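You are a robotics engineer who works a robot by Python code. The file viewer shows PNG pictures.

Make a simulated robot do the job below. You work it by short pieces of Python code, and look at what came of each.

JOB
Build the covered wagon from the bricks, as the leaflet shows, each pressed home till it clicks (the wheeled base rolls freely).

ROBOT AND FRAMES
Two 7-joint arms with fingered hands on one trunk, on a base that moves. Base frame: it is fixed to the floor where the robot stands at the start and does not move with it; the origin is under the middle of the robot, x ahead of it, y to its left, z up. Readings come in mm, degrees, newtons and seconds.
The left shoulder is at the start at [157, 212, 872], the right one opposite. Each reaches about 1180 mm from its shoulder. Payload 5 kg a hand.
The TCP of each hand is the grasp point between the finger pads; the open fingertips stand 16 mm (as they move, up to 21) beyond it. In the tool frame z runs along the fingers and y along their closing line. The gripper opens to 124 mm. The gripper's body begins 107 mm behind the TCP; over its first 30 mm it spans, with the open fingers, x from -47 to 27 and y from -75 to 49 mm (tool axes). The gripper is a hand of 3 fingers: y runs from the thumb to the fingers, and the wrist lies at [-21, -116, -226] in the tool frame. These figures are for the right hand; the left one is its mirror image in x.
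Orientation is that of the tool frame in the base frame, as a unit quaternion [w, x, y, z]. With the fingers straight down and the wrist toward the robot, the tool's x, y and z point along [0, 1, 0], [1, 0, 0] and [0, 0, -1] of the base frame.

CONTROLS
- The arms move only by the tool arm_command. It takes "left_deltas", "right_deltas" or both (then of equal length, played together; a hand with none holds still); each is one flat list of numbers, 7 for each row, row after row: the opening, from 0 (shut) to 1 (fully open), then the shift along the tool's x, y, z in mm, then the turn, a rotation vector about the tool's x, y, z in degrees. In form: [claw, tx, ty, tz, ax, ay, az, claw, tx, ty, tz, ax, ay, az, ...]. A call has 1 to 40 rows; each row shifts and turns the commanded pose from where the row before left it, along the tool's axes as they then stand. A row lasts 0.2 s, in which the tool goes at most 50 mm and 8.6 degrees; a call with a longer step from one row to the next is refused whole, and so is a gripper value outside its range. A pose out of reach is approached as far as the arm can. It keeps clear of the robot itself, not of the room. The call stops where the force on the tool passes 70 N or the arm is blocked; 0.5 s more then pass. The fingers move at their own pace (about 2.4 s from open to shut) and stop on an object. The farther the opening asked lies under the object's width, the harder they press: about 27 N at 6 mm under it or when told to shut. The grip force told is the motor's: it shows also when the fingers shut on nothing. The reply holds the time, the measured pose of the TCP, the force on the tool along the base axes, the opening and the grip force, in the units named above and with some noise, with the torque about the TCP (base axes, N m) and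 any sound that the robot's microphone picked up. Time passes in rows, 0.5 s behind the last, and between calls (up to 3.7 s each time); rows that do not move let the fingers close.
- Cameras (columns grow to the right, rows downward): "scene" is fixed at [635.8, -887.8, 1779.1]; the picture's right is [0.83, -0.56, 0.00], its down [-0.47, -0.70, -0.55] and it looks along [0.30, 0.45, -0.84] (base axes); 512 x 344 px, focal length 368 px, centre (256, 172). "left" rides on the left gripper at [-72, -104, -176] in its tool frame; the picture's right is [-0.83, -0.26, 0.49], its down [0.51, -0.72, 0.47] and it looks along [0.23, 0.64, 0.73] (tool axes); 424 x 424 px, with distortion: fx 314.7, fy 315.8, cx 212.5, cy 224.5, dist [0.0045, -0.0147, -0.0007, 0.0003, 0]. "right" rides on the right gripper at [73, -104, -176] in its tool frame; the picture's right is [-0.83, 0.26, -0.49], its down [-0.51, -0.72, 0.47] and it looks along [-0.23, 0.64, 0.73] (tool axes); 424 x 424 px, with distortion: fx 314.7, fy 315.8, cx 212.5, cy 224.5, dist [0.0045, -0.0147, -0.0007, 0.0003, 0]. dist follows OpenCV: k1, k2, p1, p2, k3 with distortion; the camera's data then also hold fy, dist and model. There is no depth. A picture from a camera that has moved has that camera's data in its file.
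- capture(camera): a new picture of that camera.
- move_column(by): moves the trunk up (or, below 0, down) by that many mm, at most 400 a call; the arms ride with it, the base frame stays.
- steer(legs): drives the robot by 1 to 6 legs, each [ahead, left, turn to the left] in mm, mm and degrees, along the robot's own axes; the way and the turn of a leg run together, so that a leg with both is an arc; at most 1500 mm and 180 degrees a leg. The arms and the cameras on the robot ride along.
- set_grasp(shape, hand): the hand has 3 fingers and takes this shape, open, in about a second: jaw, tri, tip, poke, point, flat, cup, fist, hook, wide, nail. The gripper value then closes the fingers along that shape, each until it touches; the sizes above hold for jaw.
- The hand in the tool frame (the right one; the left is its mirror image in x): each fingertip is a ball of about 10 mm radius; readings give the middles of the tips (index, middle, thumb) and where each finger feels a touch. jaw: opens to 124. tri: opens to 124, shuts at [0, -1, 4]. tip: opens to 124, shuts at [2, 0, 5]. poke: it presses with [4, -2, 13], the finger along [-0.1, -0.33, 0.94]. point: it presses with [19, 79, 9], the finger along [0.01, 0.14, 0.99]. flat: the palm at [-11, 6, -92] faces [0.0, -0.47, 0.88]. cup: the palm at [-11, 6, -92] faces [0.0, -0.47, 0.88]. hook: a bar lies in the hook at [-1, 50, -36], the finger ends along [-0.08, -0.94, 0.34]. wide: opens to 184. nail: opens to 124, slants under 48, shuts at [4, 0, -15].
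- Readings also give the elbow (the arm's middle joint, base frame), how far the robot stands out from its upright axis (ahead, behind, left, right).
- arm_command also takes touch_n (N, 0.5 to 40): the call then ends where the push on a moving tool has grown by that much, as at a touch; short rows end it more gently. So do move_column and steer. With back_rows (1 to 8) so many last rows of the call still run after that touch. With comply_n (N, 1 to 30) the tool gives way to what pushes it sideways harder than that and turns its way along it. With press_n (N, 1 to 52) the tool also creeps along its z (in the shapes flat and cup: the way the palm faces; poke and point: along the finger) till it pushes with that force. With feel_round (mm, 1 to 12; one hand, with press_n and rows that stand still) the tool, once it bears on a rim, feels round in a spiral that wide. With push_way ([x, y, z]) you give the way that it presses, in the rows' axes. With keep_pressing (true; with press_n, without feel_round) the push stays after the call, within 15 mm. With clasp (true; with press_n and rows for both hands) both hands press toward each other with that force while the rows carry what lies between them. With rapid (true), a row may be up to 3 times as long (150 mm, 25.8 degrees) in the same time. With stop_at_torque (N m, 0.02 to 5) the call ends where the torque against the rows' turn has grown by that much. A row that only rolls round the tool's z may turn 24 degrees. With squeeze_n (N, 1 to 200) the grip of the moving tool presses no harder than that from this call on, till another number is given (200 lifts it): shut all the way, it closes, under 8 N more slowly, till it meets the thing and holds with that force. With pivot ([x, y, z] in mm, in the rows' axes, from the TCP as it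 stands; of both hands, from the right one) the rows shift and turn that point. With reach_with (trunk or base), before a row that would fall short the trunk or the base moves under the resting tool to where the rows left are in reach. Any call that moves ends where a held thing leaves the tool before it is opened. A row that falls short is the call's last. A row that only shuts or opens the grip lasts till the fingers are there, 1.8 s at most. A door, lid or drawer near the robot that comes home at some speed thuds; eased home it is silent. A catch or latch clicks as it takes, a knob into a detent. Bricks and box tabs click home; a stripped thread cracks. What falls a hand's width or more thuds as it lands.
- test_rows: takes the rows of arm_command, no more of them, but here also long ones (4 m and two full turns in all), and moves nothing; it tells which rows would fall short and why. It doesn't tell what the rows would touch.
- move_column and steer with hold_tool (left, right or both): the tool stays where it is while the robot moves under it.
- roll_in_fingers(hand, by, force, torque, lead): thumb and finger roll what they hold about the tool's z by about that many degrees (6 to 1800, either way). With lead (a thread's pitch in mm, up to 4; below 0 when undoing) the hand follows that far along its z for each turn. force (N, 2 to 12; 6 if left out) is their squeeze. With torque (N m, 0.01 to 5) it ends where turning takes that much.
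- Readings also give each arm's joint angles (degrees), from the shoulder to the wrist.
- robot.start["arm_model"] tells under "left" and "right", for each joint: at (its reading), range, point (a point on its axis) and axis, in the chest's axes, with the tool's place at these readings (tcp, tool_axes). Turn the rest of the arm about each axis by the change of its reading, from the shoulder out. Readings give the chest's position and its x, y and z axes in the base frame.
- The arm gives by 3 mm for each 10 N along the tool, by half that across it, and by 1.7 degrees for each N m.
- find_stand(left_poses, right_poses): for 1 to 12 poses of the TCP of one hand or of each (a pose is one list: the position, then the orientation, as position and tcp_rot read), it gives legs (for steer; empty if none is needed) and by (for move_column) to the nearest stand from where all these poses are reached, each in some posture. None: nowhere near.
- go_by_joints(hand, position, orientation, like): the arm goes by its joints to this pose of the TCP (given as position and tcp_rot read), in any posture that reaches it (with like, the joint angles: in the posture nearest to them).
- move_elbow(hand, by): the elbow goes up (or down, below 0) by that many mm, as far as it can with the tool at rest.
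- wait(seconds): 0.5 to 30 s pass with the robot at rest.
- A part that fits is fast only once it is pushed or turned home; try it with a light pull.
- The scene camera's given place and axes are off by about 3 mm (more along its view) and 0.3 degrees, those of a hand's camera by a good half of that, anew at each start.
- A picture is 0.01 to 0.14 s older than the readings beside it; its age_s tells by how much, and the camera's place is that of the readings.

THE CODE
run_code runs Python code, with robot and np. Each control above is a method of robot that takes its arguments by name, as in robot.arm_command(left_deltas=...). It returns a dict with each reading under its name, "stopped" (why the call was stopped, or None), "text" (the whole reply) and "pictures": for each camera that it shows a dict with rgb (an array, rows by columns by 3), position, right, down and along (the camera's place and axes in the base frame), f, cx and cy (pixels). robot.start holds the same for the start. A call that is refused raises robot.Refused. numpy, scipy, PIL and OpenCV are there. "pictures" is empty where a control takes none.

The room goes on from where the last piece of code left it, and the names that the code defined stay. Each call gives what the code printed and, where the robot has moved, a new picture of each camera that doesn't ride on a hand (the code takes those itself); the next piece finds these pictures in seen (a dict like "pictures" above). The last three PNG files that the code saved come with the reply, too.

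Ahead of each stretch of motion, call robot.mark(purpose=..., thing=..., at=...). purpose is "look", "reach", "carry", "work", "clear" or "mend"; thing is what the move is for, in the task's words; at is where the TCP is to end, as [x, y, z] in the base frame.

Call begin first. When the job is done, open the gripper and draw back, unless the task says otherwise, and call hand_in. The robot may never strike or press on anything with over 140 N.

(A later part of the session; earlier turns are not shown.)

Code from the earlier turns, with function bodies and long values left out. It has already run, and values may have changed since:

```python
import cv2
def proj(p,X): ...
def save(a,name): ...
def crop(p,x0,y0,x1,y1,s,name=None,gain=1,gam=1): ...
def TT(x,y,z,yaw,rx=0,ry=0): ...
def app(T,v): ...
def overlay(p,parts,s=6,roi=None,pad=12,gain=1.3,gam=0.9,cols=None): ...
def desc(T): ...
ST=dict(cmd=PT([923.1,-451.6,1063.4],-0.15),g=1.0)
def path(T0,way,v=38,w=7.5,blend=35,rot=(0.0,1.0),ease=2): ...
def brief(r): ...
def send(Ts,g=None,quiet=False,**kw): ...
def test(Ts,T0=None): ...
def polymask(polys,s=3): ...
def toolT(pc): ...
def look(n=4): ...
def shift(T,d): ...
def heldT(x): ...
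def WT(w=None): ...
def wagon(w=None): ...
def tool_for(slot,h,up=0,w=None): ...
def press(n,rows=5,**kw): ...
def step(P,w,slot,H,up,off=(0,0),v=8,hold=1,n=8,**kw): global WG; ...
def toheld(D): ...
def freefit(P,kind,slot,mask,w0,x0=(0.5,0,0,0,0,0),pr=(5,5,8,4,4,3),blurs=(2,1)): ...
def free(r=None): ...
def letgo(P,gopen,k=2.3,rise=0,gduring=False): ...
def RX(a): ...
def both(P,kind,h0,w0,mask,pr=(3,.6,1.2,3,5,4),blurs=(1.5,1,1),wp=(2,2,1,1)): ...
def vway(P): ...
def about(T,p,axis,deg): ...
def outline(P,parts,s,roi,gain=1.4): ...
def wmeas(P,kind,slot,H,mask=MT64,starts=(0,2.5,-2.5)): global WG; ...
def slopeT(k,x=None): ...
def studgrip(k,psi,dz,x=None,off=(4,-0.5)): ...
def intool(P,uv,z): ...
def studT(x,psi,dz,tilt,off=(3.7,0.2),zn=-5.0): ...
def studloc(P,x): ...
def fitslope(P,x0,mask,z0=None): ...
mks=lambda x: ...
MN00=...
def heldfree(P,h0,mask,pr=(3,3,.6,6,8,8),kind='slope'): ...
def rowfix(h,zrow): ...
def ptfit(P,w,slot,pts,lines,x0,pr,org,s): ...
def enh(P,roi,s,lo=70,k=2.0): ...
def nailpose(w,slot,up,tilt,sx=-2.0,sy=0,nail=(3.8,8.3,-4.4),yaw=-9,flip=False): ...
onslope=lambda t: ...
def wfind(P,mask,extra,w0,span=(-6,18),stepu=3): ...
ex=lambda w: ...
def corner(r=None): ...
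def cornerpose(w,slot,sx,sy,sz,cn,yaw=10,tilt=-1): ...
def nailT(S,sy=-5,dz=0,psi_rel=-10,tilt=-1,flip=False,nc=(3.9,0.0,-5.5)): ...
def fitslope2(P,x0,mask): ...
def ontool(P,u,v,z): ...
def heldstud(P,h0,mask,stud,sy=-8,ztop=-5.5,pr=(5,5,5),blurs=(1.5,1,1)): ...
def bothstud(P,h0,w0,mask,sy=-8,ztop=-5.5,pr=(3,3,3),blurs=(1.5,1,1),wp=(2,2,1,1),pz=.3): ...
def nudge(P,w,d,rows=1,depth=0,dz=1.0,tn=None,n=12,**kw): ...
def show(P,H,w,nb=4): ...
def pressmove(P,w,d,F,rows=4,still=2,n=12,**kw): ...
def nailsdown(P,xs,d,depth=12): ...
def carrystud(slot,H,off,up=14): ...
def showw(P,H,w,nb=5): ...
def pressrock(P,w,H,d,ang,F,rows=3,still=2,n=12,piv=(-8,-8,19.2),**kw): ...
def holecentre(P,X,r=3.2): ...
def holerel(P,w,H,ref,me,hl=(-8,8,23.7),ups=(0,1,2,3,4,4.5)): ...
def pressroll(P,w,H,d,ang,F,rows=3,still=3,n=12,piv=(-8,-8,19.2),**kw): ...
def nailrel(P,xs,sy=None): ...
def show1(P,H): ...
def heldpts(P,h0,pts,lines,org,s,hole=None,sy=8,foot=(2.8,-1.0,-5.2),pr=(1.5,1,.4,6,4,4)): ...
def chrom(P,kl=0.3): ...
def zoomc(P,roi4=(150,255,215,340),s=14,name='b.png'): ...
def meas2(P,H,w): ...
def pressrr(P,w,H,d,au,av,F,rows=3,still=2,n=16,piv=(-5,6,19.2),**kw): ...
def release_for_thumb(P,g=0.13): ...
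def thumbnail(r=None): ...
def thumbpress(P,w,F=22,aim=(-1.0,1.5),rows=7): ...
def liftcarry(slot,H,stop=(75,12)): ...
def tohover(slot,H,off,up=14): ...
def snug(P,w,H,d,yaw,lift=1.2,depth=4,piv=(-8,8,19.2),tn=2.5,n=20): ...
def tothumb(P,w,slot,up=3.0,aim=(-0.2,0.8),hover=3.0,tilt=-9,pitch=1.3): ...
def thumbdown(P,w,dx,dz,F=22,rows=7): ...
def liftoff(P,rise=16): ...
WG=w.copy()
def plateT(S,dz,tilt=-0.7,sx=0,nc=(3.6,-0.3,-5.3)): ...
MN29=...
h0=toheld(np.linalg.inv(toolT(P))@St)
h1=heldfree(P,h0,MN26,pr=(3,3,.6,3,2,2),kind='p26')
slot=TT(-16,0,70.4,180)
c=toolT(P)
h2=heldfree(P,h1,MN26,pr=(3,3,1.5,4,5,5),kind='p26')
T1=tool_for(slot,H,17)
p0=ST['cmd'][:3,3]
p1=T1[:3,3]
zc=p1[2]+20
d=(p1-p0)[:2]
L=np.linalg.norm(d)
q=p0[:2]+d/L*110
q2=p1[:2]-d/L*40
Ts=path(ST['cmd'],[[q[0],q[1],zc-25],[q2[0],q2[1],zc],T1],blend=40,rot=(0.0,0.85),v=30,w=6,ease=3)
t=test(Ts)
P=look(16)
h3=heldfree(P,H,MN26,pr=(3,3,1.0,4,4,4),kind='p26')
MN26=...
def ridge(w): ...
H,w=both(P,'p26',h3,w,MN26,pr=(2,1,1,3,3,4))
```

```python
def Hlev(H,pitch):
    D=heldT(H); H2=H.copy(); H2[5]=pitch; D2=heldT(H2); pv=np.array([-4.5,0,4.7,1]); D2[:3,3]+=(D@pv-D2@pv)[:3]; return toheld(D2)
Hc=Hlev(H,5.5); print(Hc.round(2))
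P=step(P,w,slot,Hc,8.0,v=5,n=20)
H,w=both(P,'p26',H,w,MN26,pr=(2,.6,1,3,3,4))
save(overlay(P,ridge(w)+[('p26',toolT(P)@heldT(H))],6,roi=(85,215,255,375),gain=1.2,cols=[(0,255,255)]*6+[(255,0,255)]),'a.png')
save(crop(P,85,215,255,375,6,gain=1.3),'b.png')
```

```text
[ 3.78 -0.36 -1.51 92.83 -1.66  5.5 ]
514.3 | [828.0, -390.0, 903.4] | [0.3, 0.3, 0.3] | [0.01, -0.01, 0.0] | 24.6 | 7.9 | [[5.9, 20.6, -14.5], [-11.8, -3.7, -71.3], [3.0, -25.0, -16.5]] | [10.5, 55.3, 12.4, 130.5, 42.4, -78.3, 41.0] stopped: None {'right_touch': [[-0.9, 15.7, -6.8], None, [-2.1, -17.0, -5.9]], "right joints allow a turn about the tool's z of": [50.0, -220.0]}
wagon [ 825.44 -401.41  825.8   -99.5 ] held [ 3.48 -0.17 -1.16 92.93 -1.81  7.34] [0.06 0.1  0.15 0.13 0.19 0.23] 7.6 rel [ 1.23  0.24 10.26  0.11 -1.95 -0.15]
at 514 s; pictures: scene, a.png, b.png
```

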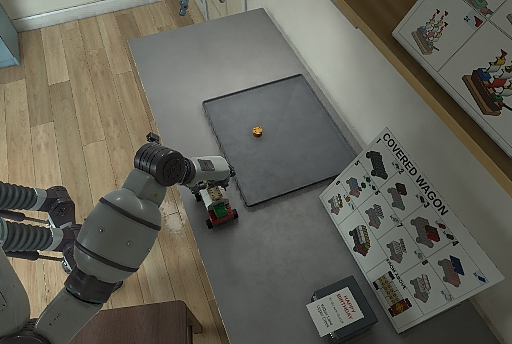

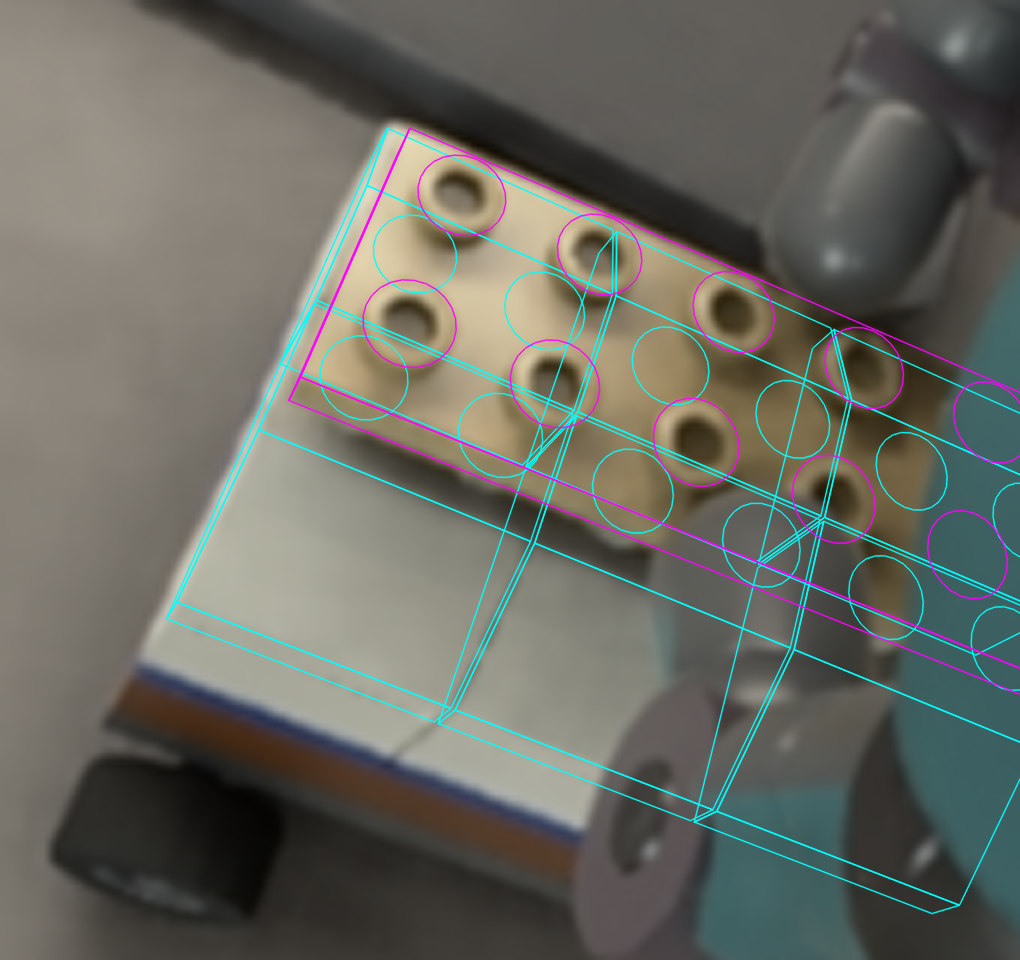

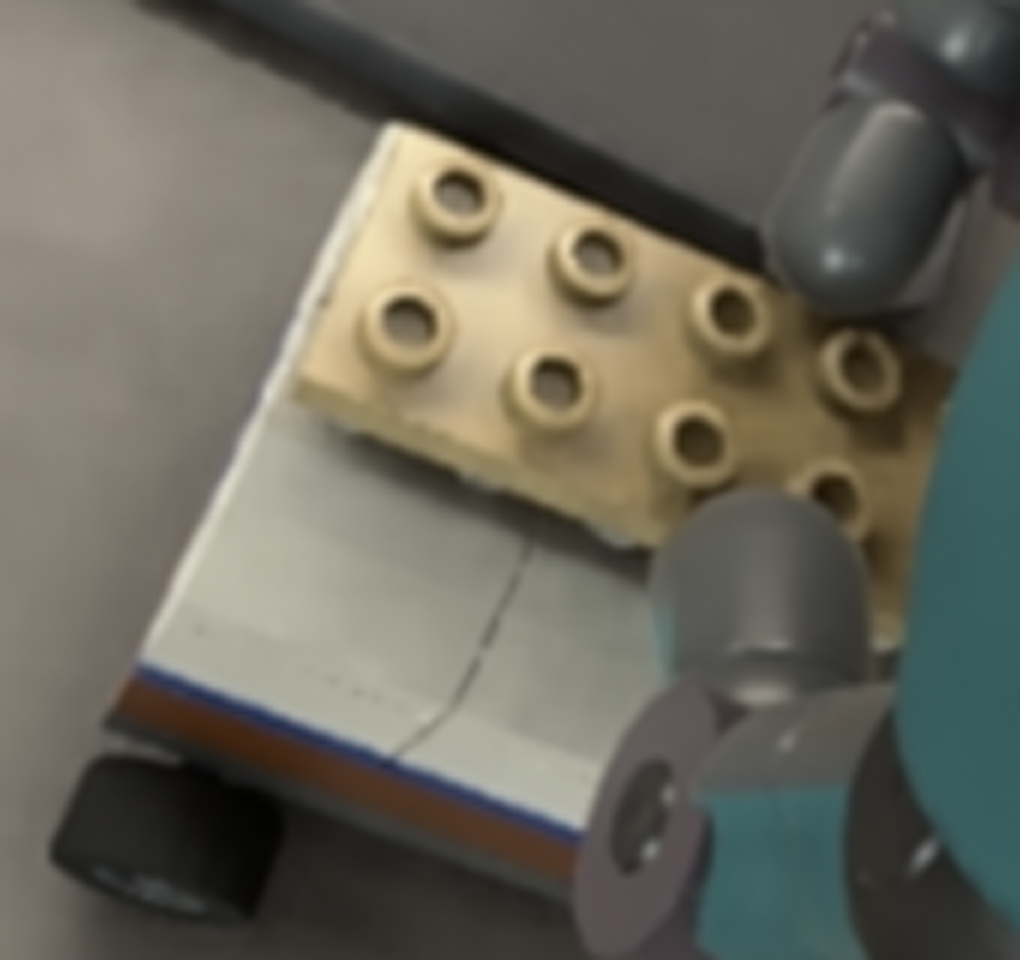

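```python
robot.mark(purpose="work",thing="tan plate",at=tool_for(slot,H,0,w)[:3,3].round().tolist())
WG=w.copy()
P=nudge(P,w,[-0.9,-0.1,-2.5],rows=2,depth=8,dz=1.0,tn=2.5,n=20)
H,w=both(P,'p26',H,w,MN26,pr=(2,.8,2,3,3,5))
save(overlay(P,ridge(w)+[('p26',toolT(P)@heldT(H))],6,roi=(85,215,255,375),gain=1.2,cols=[(0,255,255)]*6+[(255,0,255)]),'a.png')
save(crop(P,85,215,255,375,6,gain=1.3),'b.png')
```

```text
516.5 | [830.5, -389.8, 897.5] | [0.0, 0.8, 0.7] | [0.0, 0.0, 0.02] | 24.5 | 7.7 | [[5.9, 20.6, -14.5], [-11.8, -3.7, -71.3], [1.9, -24.0, -16.0]] | [10.7, 55.0, 11.6, 130.1, 41.7, -77.9, 41.0] stopped: stopped in row 9 (right hand): the force on the tool changed by as much as was asked; the commanded pose now lies on the row's line, as far along as the tool got {'right_touch': [[-0.3, 15.0, -6.6], None, [-2.4, -17.0, -6.6]], "right joints allow a turn about the tool's z of": [50.0, -220.0], 'stopped in row 9 (right hand)': "the force on the tool changed by as much as was asked; the commanded pose now lies on the row's line, as far along as the tool got"}
wagon [ 824.95 -401.57  827.22  -99.68] held [ 2.3   0.37 -0.23 94.09 -1.62  8.22] [0.07 0.12 0.16 0.13 0.28 0.26] 7.8 rel [ 1.93  3.38  0.06 -0.08 -2.89  1.09]
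at 517 s; pictures: scene, a.png, b.png
```

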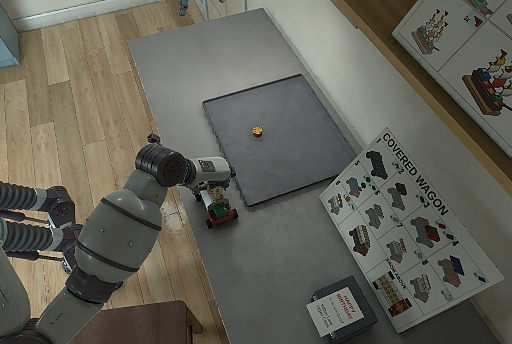

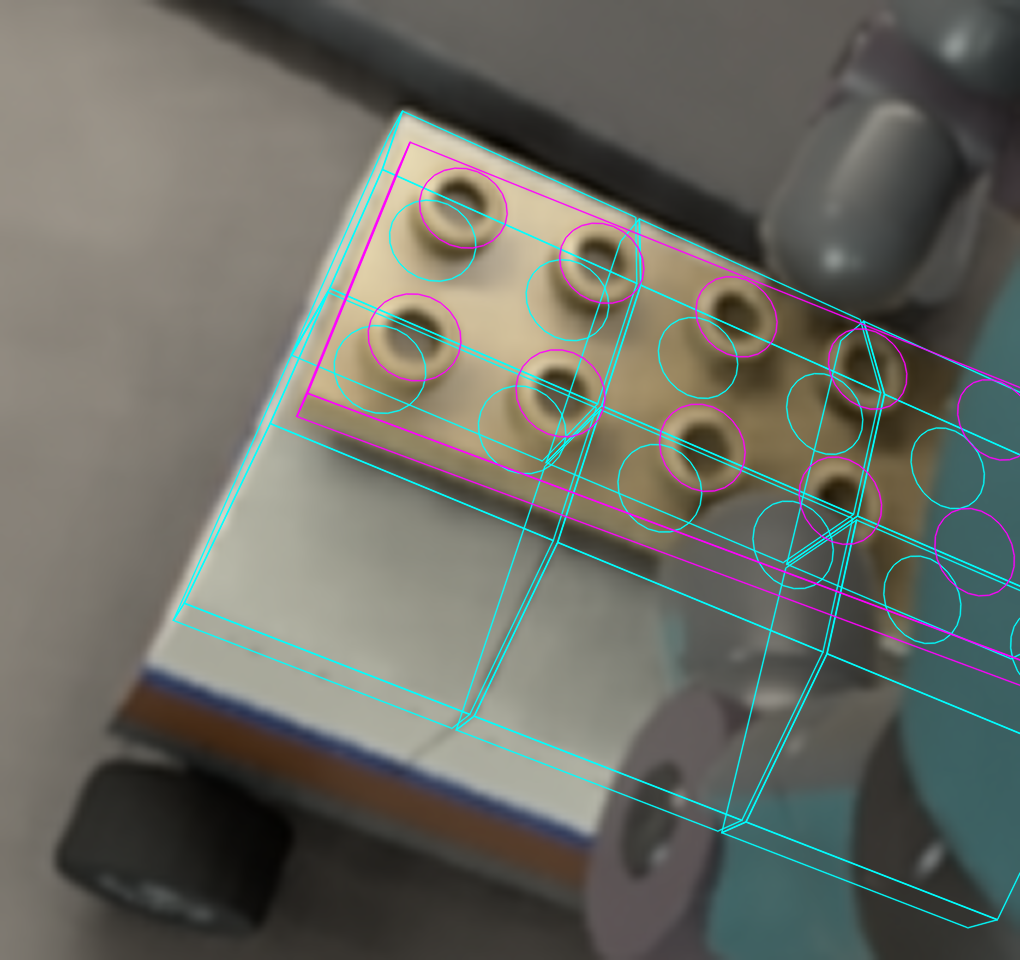

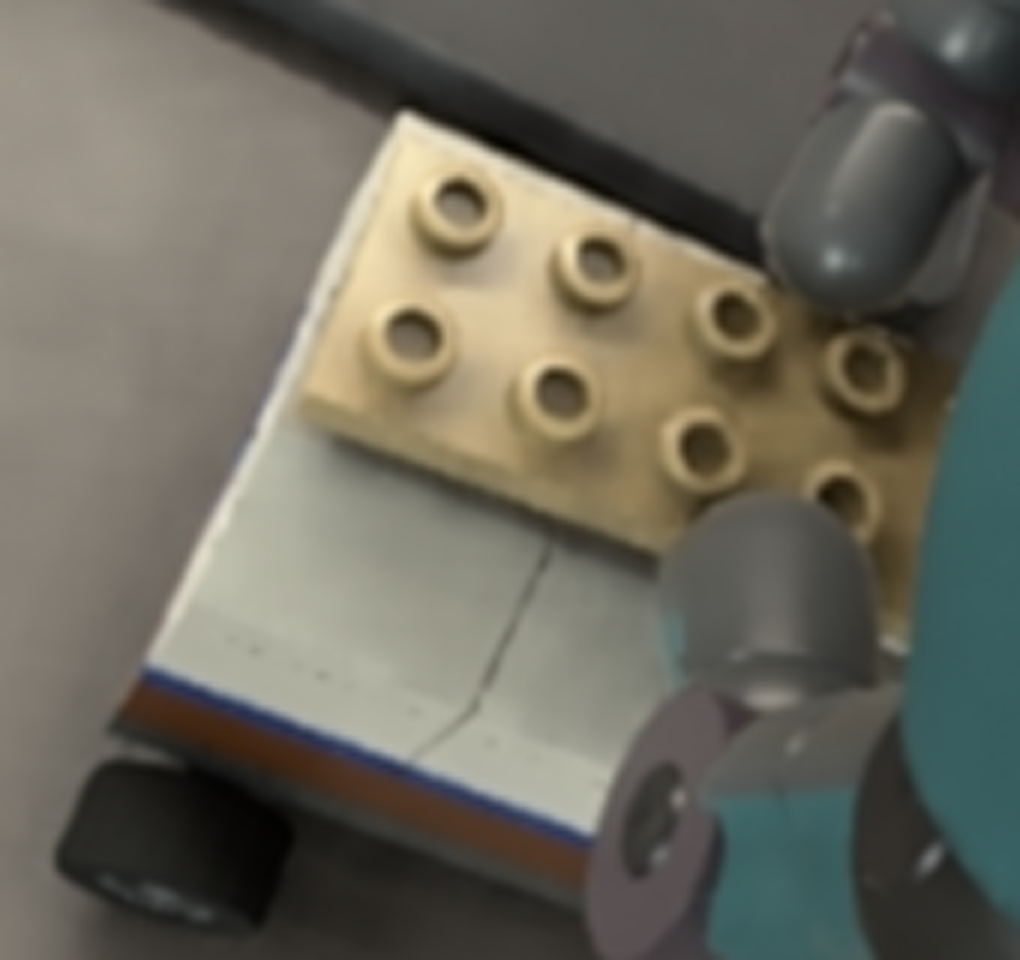

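```python
print(desc(toolT(P)),desc(P['read']))
def pfit(P,w0,mask,x0,pr,blurs=(1.5,1,1)):
    x,mkp=freefit(P,'p26',slot,mask,w0,x0=x0,pr=pr,blurs=blurs)
    Dp=mkp(x)[-1][1]; h=toheld(np.linalg.inv(toolT(P))@Dp); print('   held',h.round(2)); return x,mkp,h
xa,mk,ha=pfit(P,w,MN26,(4.5,0,0,0,0,0),(.02,.02,.02,3,3,3))
xb,mk,hb=pfit(P,w,MN26,(3.5,0,-1,0,0,0),(3,3,3,.02,.02,.02))
xc,mk,hc=pfit(P,w,MN26,(4.2,0,-1,0,0,0),(.02,2,3,3,3,3))
o=[overlay(P,[mk(x)[-1]],6,roi=(120,225,250,330),gain=1.2,cols=[(255,0,255)]) for x in (xa,xb)]
save(np.vstack(o),'a.png')
```

```text
[ 829.77 -390.39  897.26  -12.64    2.1     5.2 ] [ 830.5  -389.8   897.5   -12.75    2.04    5.15]
wagon [ 825.25 -401.82  826.17  -99.73] up,roll,pitch,du,dv,yaw [ 4.49 -0.   -0.    0.35  1.25  2.33] [0.02 0.02 0.02 0.05 0.06 0.1 ] 8.2
   held [ 3.87 -1.59 -3.41 95.26 -1.61  5.37]
wagon [ 825.2  -402.39  827.04  -99.28] up,roll,pitch,du,dv,yaw [ 4.71 -2.67 -2.27  0.02  0.01  0.  ] [0.15 0.27 0.2  0.02 0.02 0.02] 8.8
   held [ 3.67 -2.94 -4.48 93.35  0.87  7.58]
wagon [ 825.35 -401.75  826.25  -99.55] up,roll,pitch,du,dv,yaw [ 4.19 -0.19 -3.84  1.46  1.42  0.48] [0.02 0.29 0.29 0.07 0.08 0.16] 8.0
   held [ 2.85 -1.33 -3.29 93.47 -1.56  9.15]
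at 517 s; pictures: a.png
```

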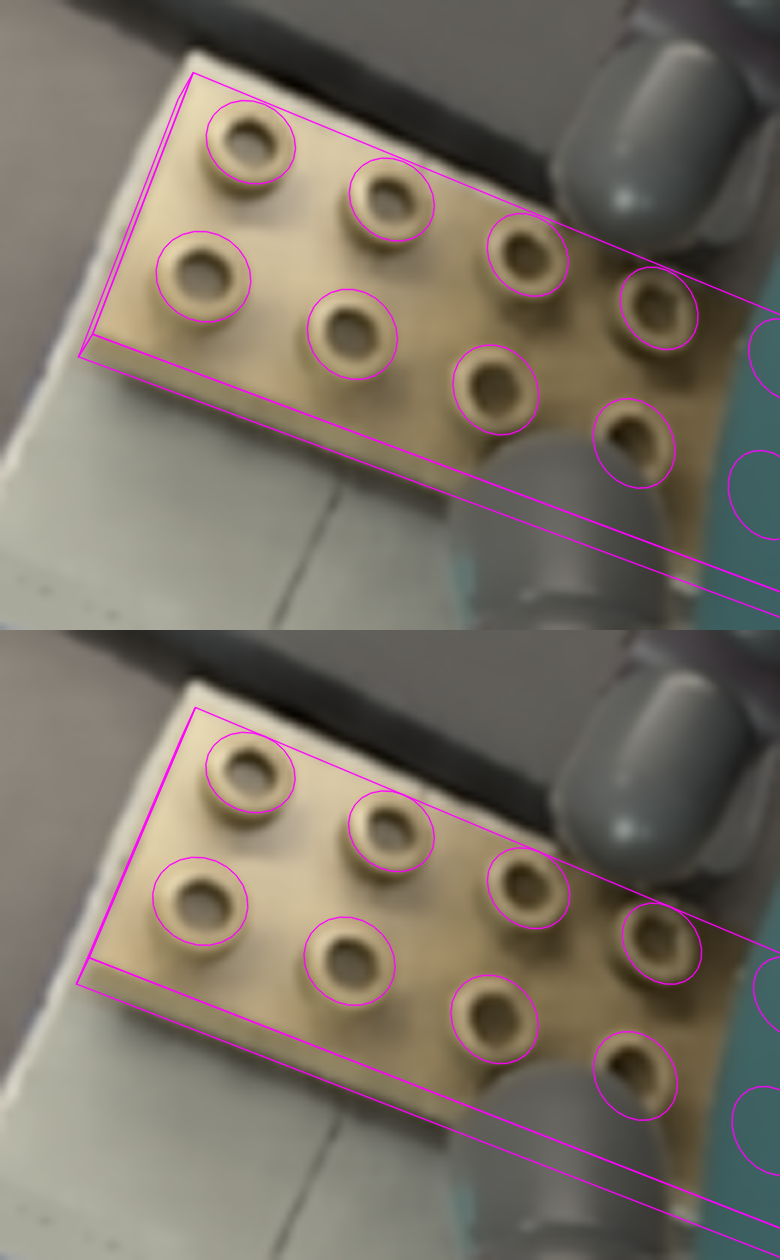

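```python
w=np.array([825.25,-401.8,826.25,-99.6]); WG=w.copy()
P=nudge(P,w,[-0.3,-1.3,0],rows=2,depth=4,dz=0.8,tn=4,n=20)
print(desc(toolT(P)),desc(P['read']))
xa,mk,ha=pfit(P,w,MN26,(4.5,0,0,0,0,0),(.02,.02,.02,3,3,3))
xb,mk,hb=pfit(P,w,MN26,(3.5,0,-1,0,0,0),(3,3,3,.02,.02,.02))
xc,mk,hc=pfit(P,w,MN26,(3.5,0,-1,0,0,0),(.6,1,2,3,3,3))
o=[overlay(P,[mk(x)[-1]],6,roi=(120,225,250,330),gain=1.2,cols=[(255,0,255)]) for x in (xa,xb)]
save(np.vstack(o),'a.png'); save(crop(P,85,215,255,375,6,gain=1.3),'b.png')
```

```text
518.3 | [826.5, -388.3, 896.6] | [1.4, -0.1, 0.7] | [-0.02, -0.02, -0.02] | 24.5 | 8.1 | [[4.9, 22.1, -13.5], [-11.8, -3.7, -71.3], [3.1, -24.8, -15.0]] | [10.3, 54.9, 11.8, 130.3, 41.6, -77.9, 41.1] stopped: stopped in row 6 (right hand): the force on the tool changed by as much as was asked; the commanded pose now lies on the row's line, as far along as the tool got {'right_touch': [[-1.2, 14.5, -7.8], None, [-2.1, -17.1, -5.8]], "right joints allow a turn about the tool's z of": [50.0, -220.0], 'stopped in row 6 (right hand)': "the force on the tool changed by as much as was asked; the commanded pose now lies on the row's line, as far along as the tool got"}
[ 827.63 -389.2   898.43  -12.66    2.04    5.22] [ 826.5  -388.3   896.6   -12.75    2.04    5.15]
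wagon [ 824.75 -401.56  827.88  -99.59] up,roll,pitch,du,dv,yaw [ 4.49 -0.   -0.   -0.18 -0.46  0.32] [0.02 0.02 0.02 0.06 0.07 0.11] 8.7
   held [ 3.82 -1.58 -3.96 93.41 -1.73  5.34]
wagon [ 824.72 -401.51  828.44  -99.4 ] up,roll,pitch,du,dv,yaw [ 2.52 -1.29  0.22  0.01  0.01  0.  ] [0.11 0.24 0.15 0.02 0.02 0.02] 8.6
   held [ 3.57 -1.15 -2.58 93.28 -0.45  5.11]
wagon [ 824.6  -401.55  828.42  -99.49] up,roll,pitch,du,dv,yaw [ 1.64 -0.5  -0.59  0.39  0.82  0.03] [0.18 0.25 0.27 0.08 0.12 0.15] 8.3
   held [ 3.1  -0.36 -1.75 93.2  -1.25  5.92]
at 518 s; pictures: scene, a.png, b.png
```

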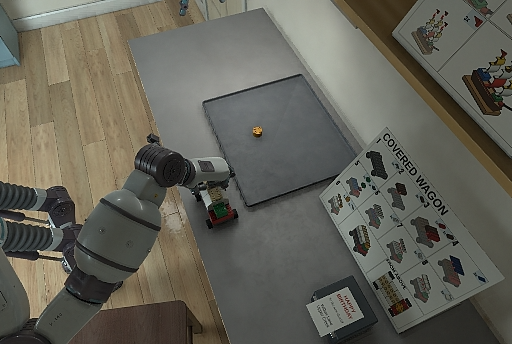

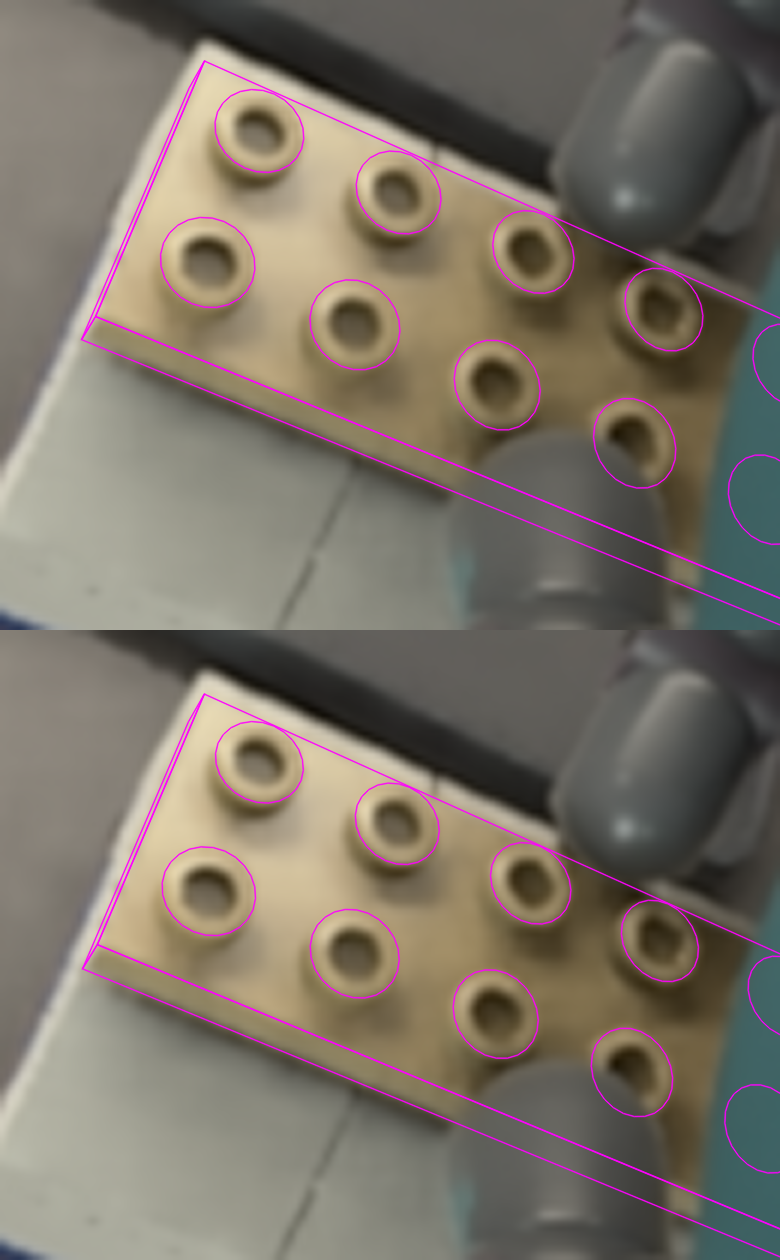

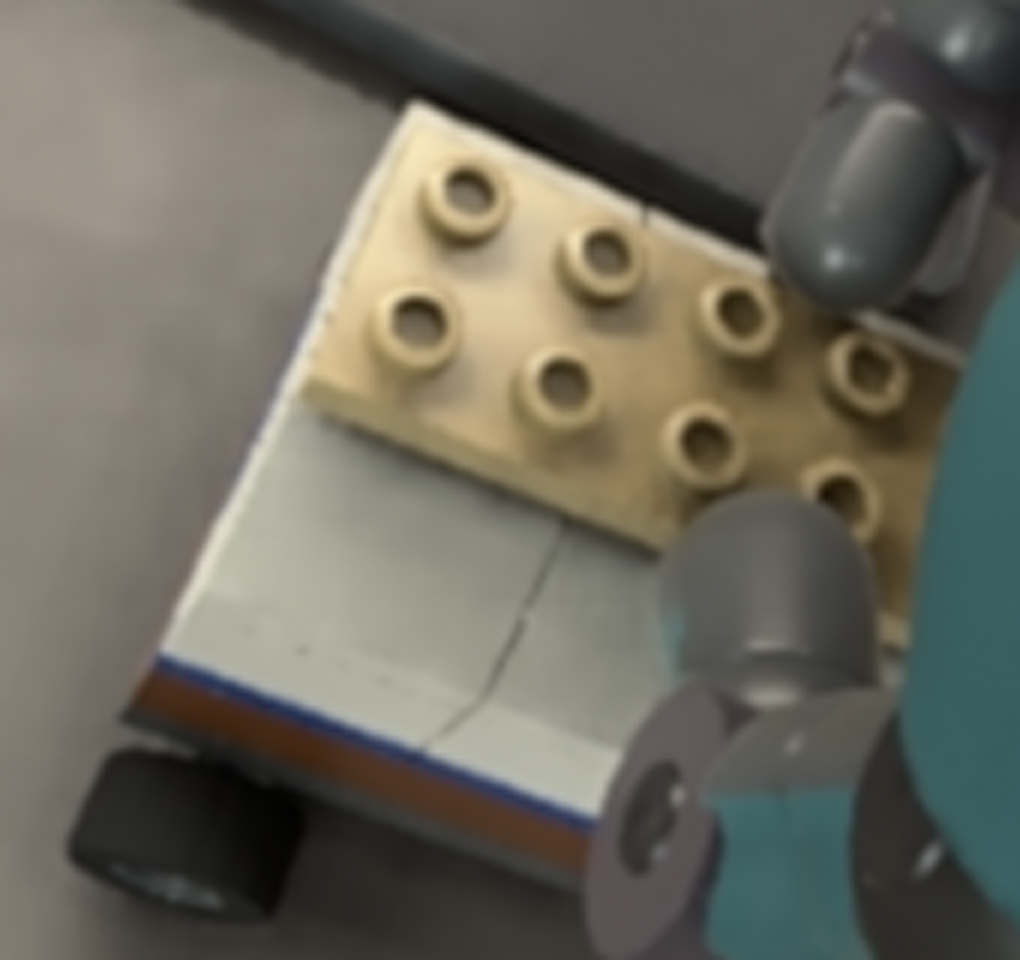

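```python
w=xb[:4].copy(); WG=w.copy()
r=press(28,6,squeeze_n=200,push_way=vway(P)); P=look(16); ST['cmd']=toolT(P)
print(desc(toolT(P)),desc(P['read']))
xb,mk,hb=pfit(P,w,MN26,(2.5,0,0,0,0,0),(3,3,3,.02,.02,.02))
xc,mk,hc=pfit(P,w,MN26,(2.5,0,0,0,0,0),(.6,1,2,3,3,3))
save(overlay(P,[mk(xb)[-1]],6,roi=(85,215,255,375),gain=1.2,cols=[(255,0,255)]),'a.png'); save(crop(P,85,215,255,375,6,gain=1.3),'b.png')
```

```text
519.9 | [827.1, -387.9, 890.2] | [-0.6, 0.4, 25.5] | [0.1, 0.22, -0.03] | 25.9 | 26.8 | [[5.5, 19.9, -15.7], [-11.8, -3.7, -71.3], [2.7, -23.5, -17.5]] | [9.8, 54.5, 11.5, 129.8, 41.2, -76.6, 40.4] stopped: None {'left_mean force': [-0.1, -0.07, 0.36], 'right_mean force': [0.69, -0.02, 17.59], 'right_touch': [[5.1, 14.5, -16.7], None, [1.9, -16.4, -9.7]], "right joints allow a turn about the tool's z of": [50.0, -220.0]}
[ 827.65 -388.33  890.59  -12.22    1.73    5.3 ] [ 827.1  -387.9   890.2   -12.19    1.71    5.36]
wagon [ 825.68 -400.41  827.24  -99.44] up,roll,pitch,du,dv,yaw [ 1.3   6.27 -0.29 -0.    0.01 -0.01] [0.11 0.22 0.15 0.02 0.02 0.02] 8.0
   held [ 4.51 -0.38 -7.96 92.76 -7.74  5.66]
wagon [ 825.61 -400.47  827.44  -99.39] up,roll,pitch,du,dv,yaw [ 0.8   5.9  -0.44  0.01  0.2  -0.13] [0.14 0.24 0.26 0.07 0.09 0.13] 7.9
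   held [ 4.41 -0.26 -7.67 92.68 -7.37  5.8 ]
at 520 s; pictures: scene, a.png, b.png
```

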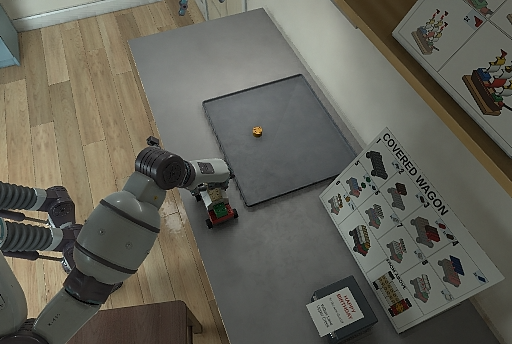

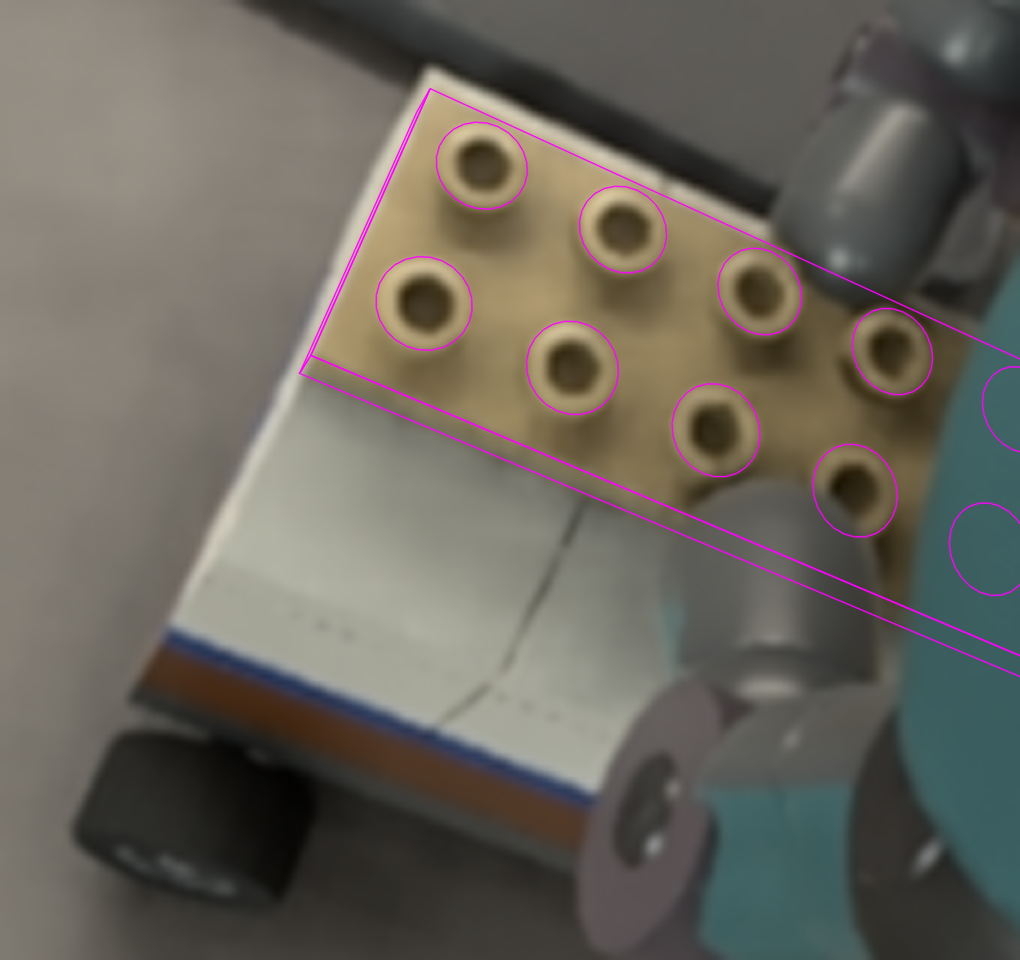

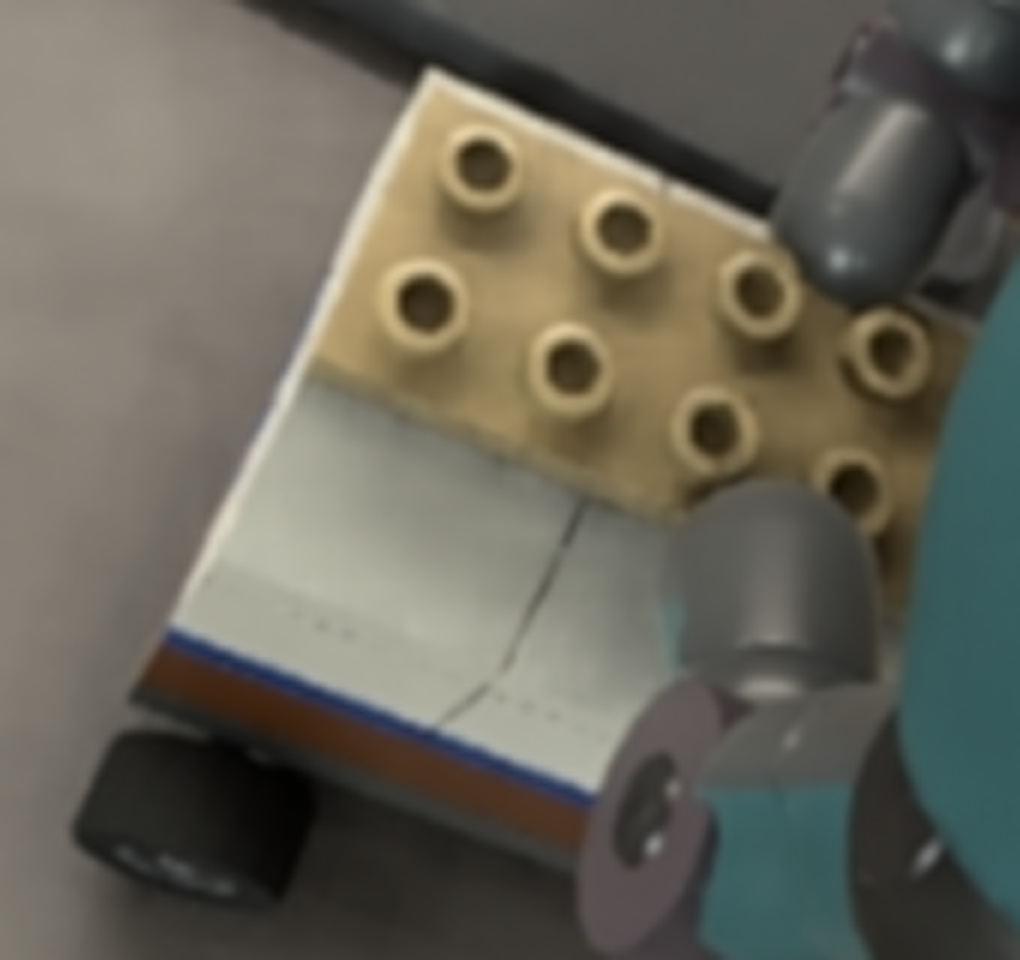

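```python
w=xb[:4].copy(); WG=w.copy()
letgo(P,0.28,k=3.0)
P=look(8); ST['cmd']=toolT(P); print(desc(toolT(P)),ST['r']['right_fingertips'])
xb,mk,hb=pfit(P,w,MN29&MN26,(1.3,5,0,0,0,0),(3,3,3,.02,.02,.02))
save(overlay(P,[mk(xb)[-1]],6,roi=(85,215,255,375),gain=1.2,cols=[(255,0,255)]),'a.png')
```

```text
letgo [826.5, -387.6, 886.9] [0.1, 0.7, 1.6] 34.8 [[-2.6, 19.1, -7.6], None, None] None
Traceback (most recent call last):
  File "code295", line 2, in <module>
    letgo(P,0.28,k=3.0)
    ~~~~~^^^^^^^^^^^^^^
  File "code113", line 16, in letgo
    if not free(r) or r['stopped']: raise RuntimeError('not free')
                                    ^^^^^^^^^^^^^^^^^^^^^^^^^^^^^^
RuntimeError: not free
at 522 s; pictures: scene
```

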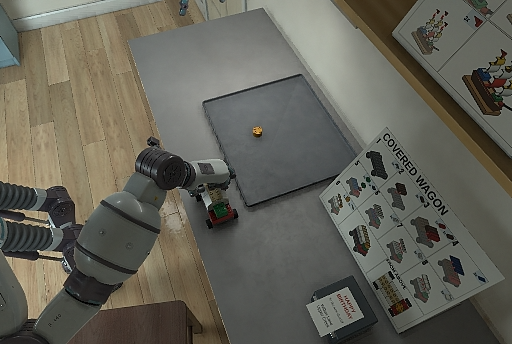

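```python
P=look(12); print(desc(toolT(P)),desc(P['read'])); brief(ST['r'])
xb,mk,hb=pfit(P,w,MN29&MN26,(1.3,5,0,0,0,0),(3,3,3,.02,.02,.02))
print('touch in wagon frame',app(np.linalg.inv(WT(xb[:4]))@toolT(P),np.array([-2.6,19.1,-7.6])).round(1))
save(overlay(P,[mk(xb)[-1]],6,roi=(85,205,265,375),gain=1.2,cols=[(255,0,255)]),'a.png')
```

```text
[ 827.85 -388.37  887.66  -12.06    1.83    5.35] [ 826.5  -387.6   886.9   -12.27    1.88    5.34]
521.6 | [826.5, -387.6, 886.9] | [0.1, 0.7, 1.6] | [-0.01, -0.01, 0.0] | 34.8 | 0.0 | [[4.2, 26.3, -16.1], [-11.8, -3.7, -71.3], [3.2, -29.0, -15.9]] | [9.5, 54.4, 11.5, 130.0, 40.9, -76.7, 40.4] stopped: None {'right_touch': [[-2.6, 19.1, -7.6], None, None], "right joints allow a turn about the tool's z of": [50.0, -220.0]}
wagon [ 826.09 -401.04  826.99  -99.44] up,roll,pitch,du,dv,yaw [ 1.4   6.84 -0.18 -0.    0.01 -0.01] [0.12 0.24 0.16 0.02 0.02 0.02] 8.3
   held [  4.25  -0.16 -10.78  92.6   -8.43   5.59]
touch in wagon frame [-8.6 18.8 67.4]
at 522 s; pictures: a.png
```

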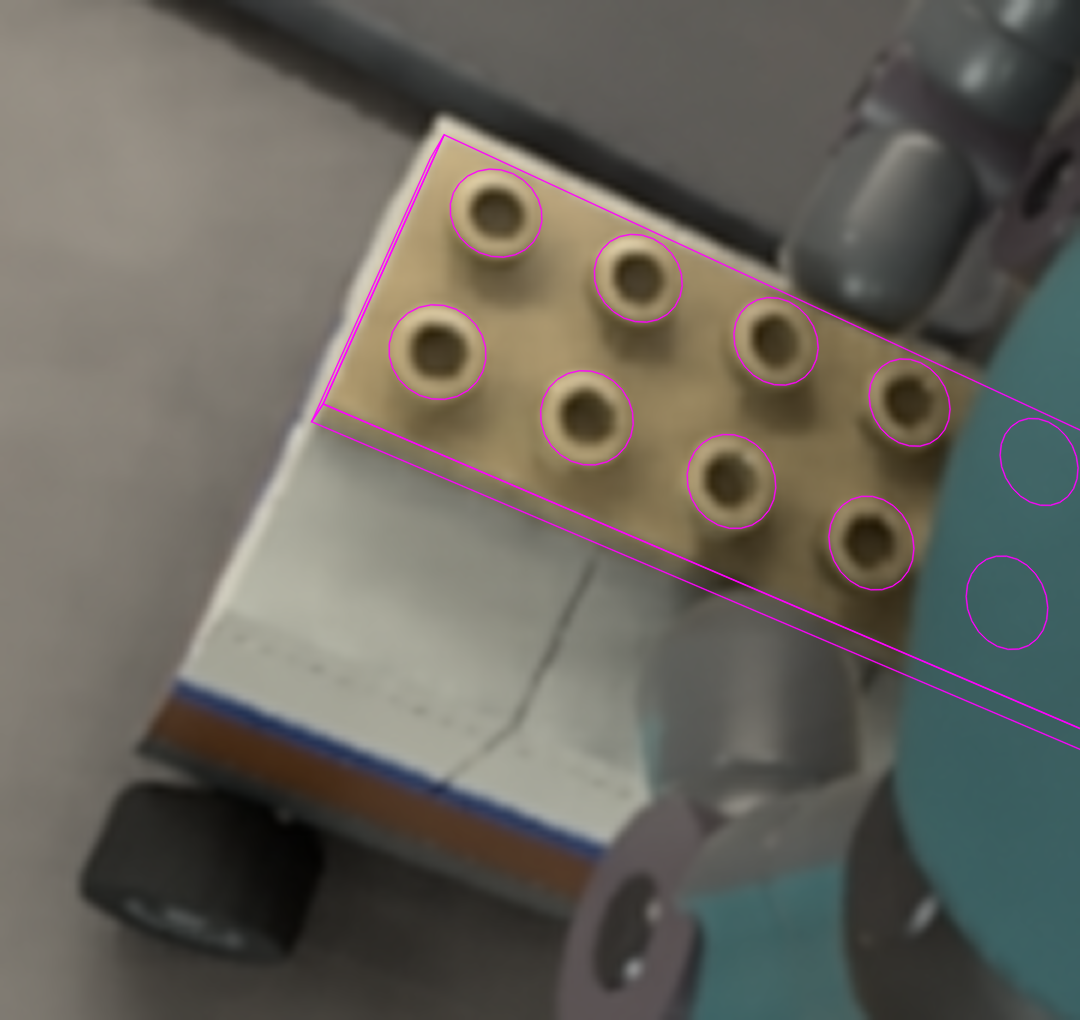

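```python
w=xb[:4].copy(); WG=w.copy()
c=toolT(P); ST['cmd']=c
robot.mark(purpose="clear",thing="tan plate",at=(c[:3,3]+[0,0,22]).round().tolist())
r=send([shift(c,[0,0,z]) for z in (2.5,8,15)]); assert free(r) and abs(r['right_contact_force'][2])<2
Sp=WT(w)@slot
T1=plateT(Sp,6.4+4.5+1.4+6.5,tilt=0.0,nc=(4.0,-0.3,-5.3)); print(desc(T1))
robot.mark(purpose="work",thing="tan plate",at=plateT(Sp,10.9,tilt=0)[:3,3].round().tolist())
Ts=[shift(c,[0,0,21])]; Ts+=path(Ts[0],[T1],v=5,w=2.5,ease=1)
t=test(Ts+[shift(T1,[0,0,-30])]); assert t.startswith('every row'),t
r=send(Ts+[Ts[-1]],g=[0.28]+[0.0]*len(Ts),squeeze_n=20); P=look(14); ST['cmd']=toolT(P); print(desc(toolT(P)))
save(crop(P,85,205,265,375,6,gain=1.3),'b.png')
```

```text
522.7 | [827.3, -388.4, 901.6] | [1.2, 0.2, 0.0] | [-0.01, 0.01, 0.01] | 34.5 | 0.1 | [[4.0, 26.9, -15.3], [-12.2, -3.8, -59.0], [2.5, -28.1, -15.4]] | [10.4, 55.2, 12.3, 130.5, 42.3, -78.0, 40.7] stopped: None {"right joints allow a turn about the tool's z of": [50.0, -220.0]}
[ 827.66 -389.13  910.89  -19.44    0.      0.  ]
524.6 | [827.2, -390.5, 911.9] | [0.0, -0.1, 0.3] | [0.02, -0.01, 0.02] | 0.3 | 0.1 | [[6.2, 6.3, -13.8], [-12.4, -4.1, -57.5], [2.8, -12.5, -15.7]] | [14.1, 55.6, 7.2, 133.6, 32.7, -85.7, 48.9] stopped: None {"right joints allow a turn about the tool's z of": [40.0, -240.0]}
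[ 826.2  -391.42  911.29  -19.47   -0.01   -0.07]
at 525 s; pictures: scene, b.png
```

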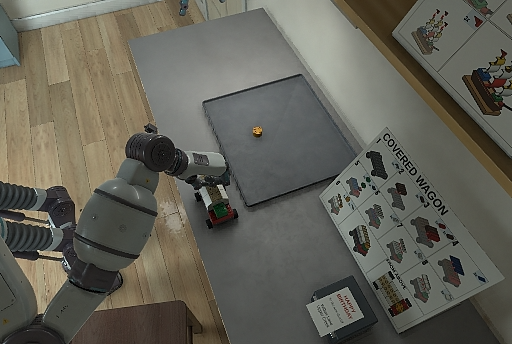

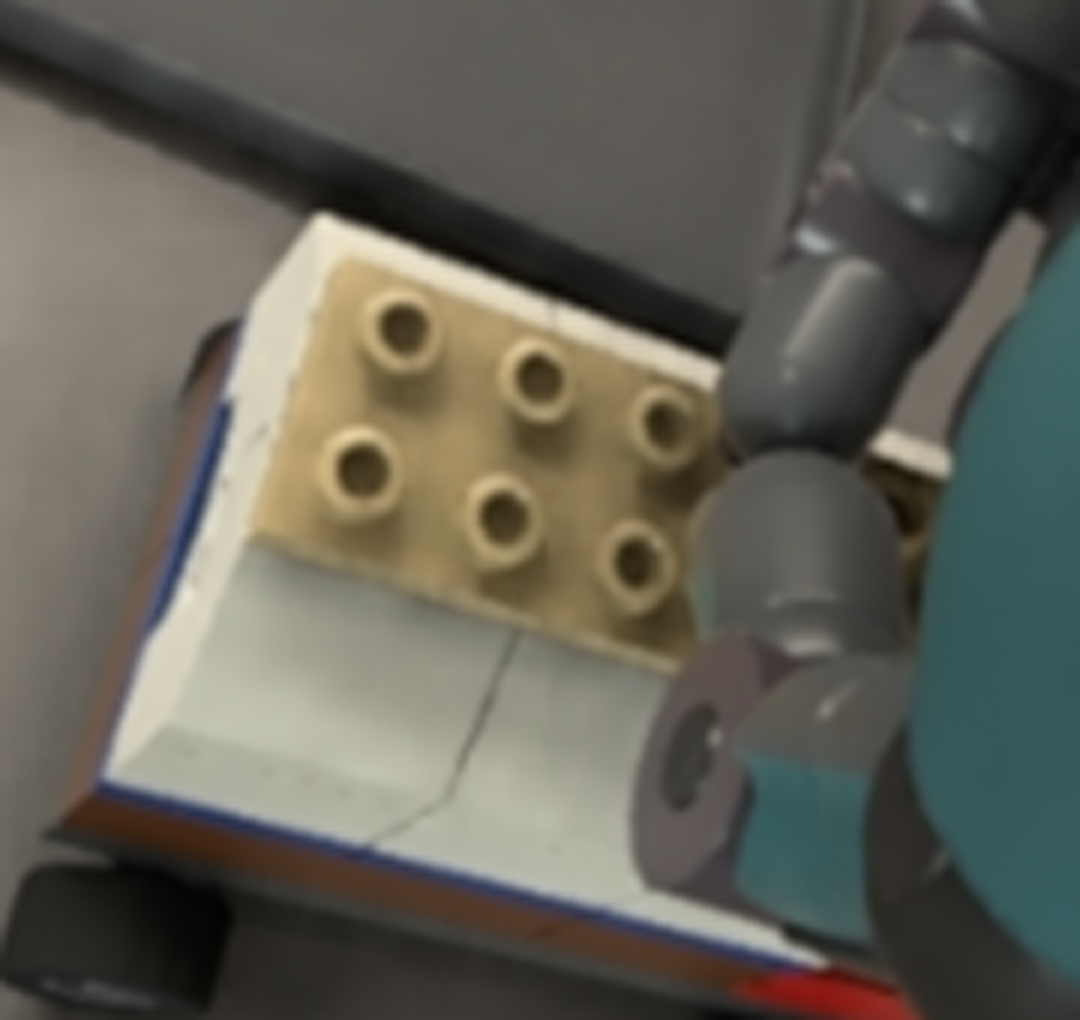

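```python
xb,mk,hb=pfit(P,w,MN00,(1.4,6.5,0,0,0,0),(3,3,3,.02,.02,.02))
def tipsin(P,w,r=None):
    r=ST['r'] if r is None else r; A=np.linalg.inv(WT(w))@toolT(P); ft=np.array(r['right_fingertips'],float)
    out=[app(A,ft[0]),app(A,ft[2])]; print('index ball',out[0].round(1),'thumb ball',out[1].round(1),'touch',[None if t is None else app(A,np.array(t,float)).round(1).tolist() for t in (r.get('right_touch') or [])]); return out
tp=tipsin(P,xb[:4])
a=overlay(P,[mk(xb)[-1]],6,roi=(85,205,265,375),gain=1.2,cols=[(255,0,255)])
ft=np.array(ST['r']['right_fingertips'],float)
for q in (ft[0],ft[2]):
    X=app(toolT(P),q); c=(proj(P,np.array([X]))[0]-[85,205]+.5)*6; rr=315*10/np.linalg.norm(X-P['position'])*6
    cv2.circle(a,tuple(int(v) for v in c),int(rr),(0,255,0),1)
save(a,'a.png')
```

```text
wagon [ 824.35 -401.83  827.77  -99.34] up,roll,pitch,du,dv,yaw [ 1.26  5.97 -0.3  -0.02  0.01 -0.01] [0.11 0.19 0.17 0.02 0.02 0.02] 7.6
   held [  5.36  -1.09  11.86 100.1   -5.97   0.24]
index ball [-15.6   7.4  97.3] thumb ball [-15.5 -11.7  99.2] touch []
at 525 s; pictures: a.png
```

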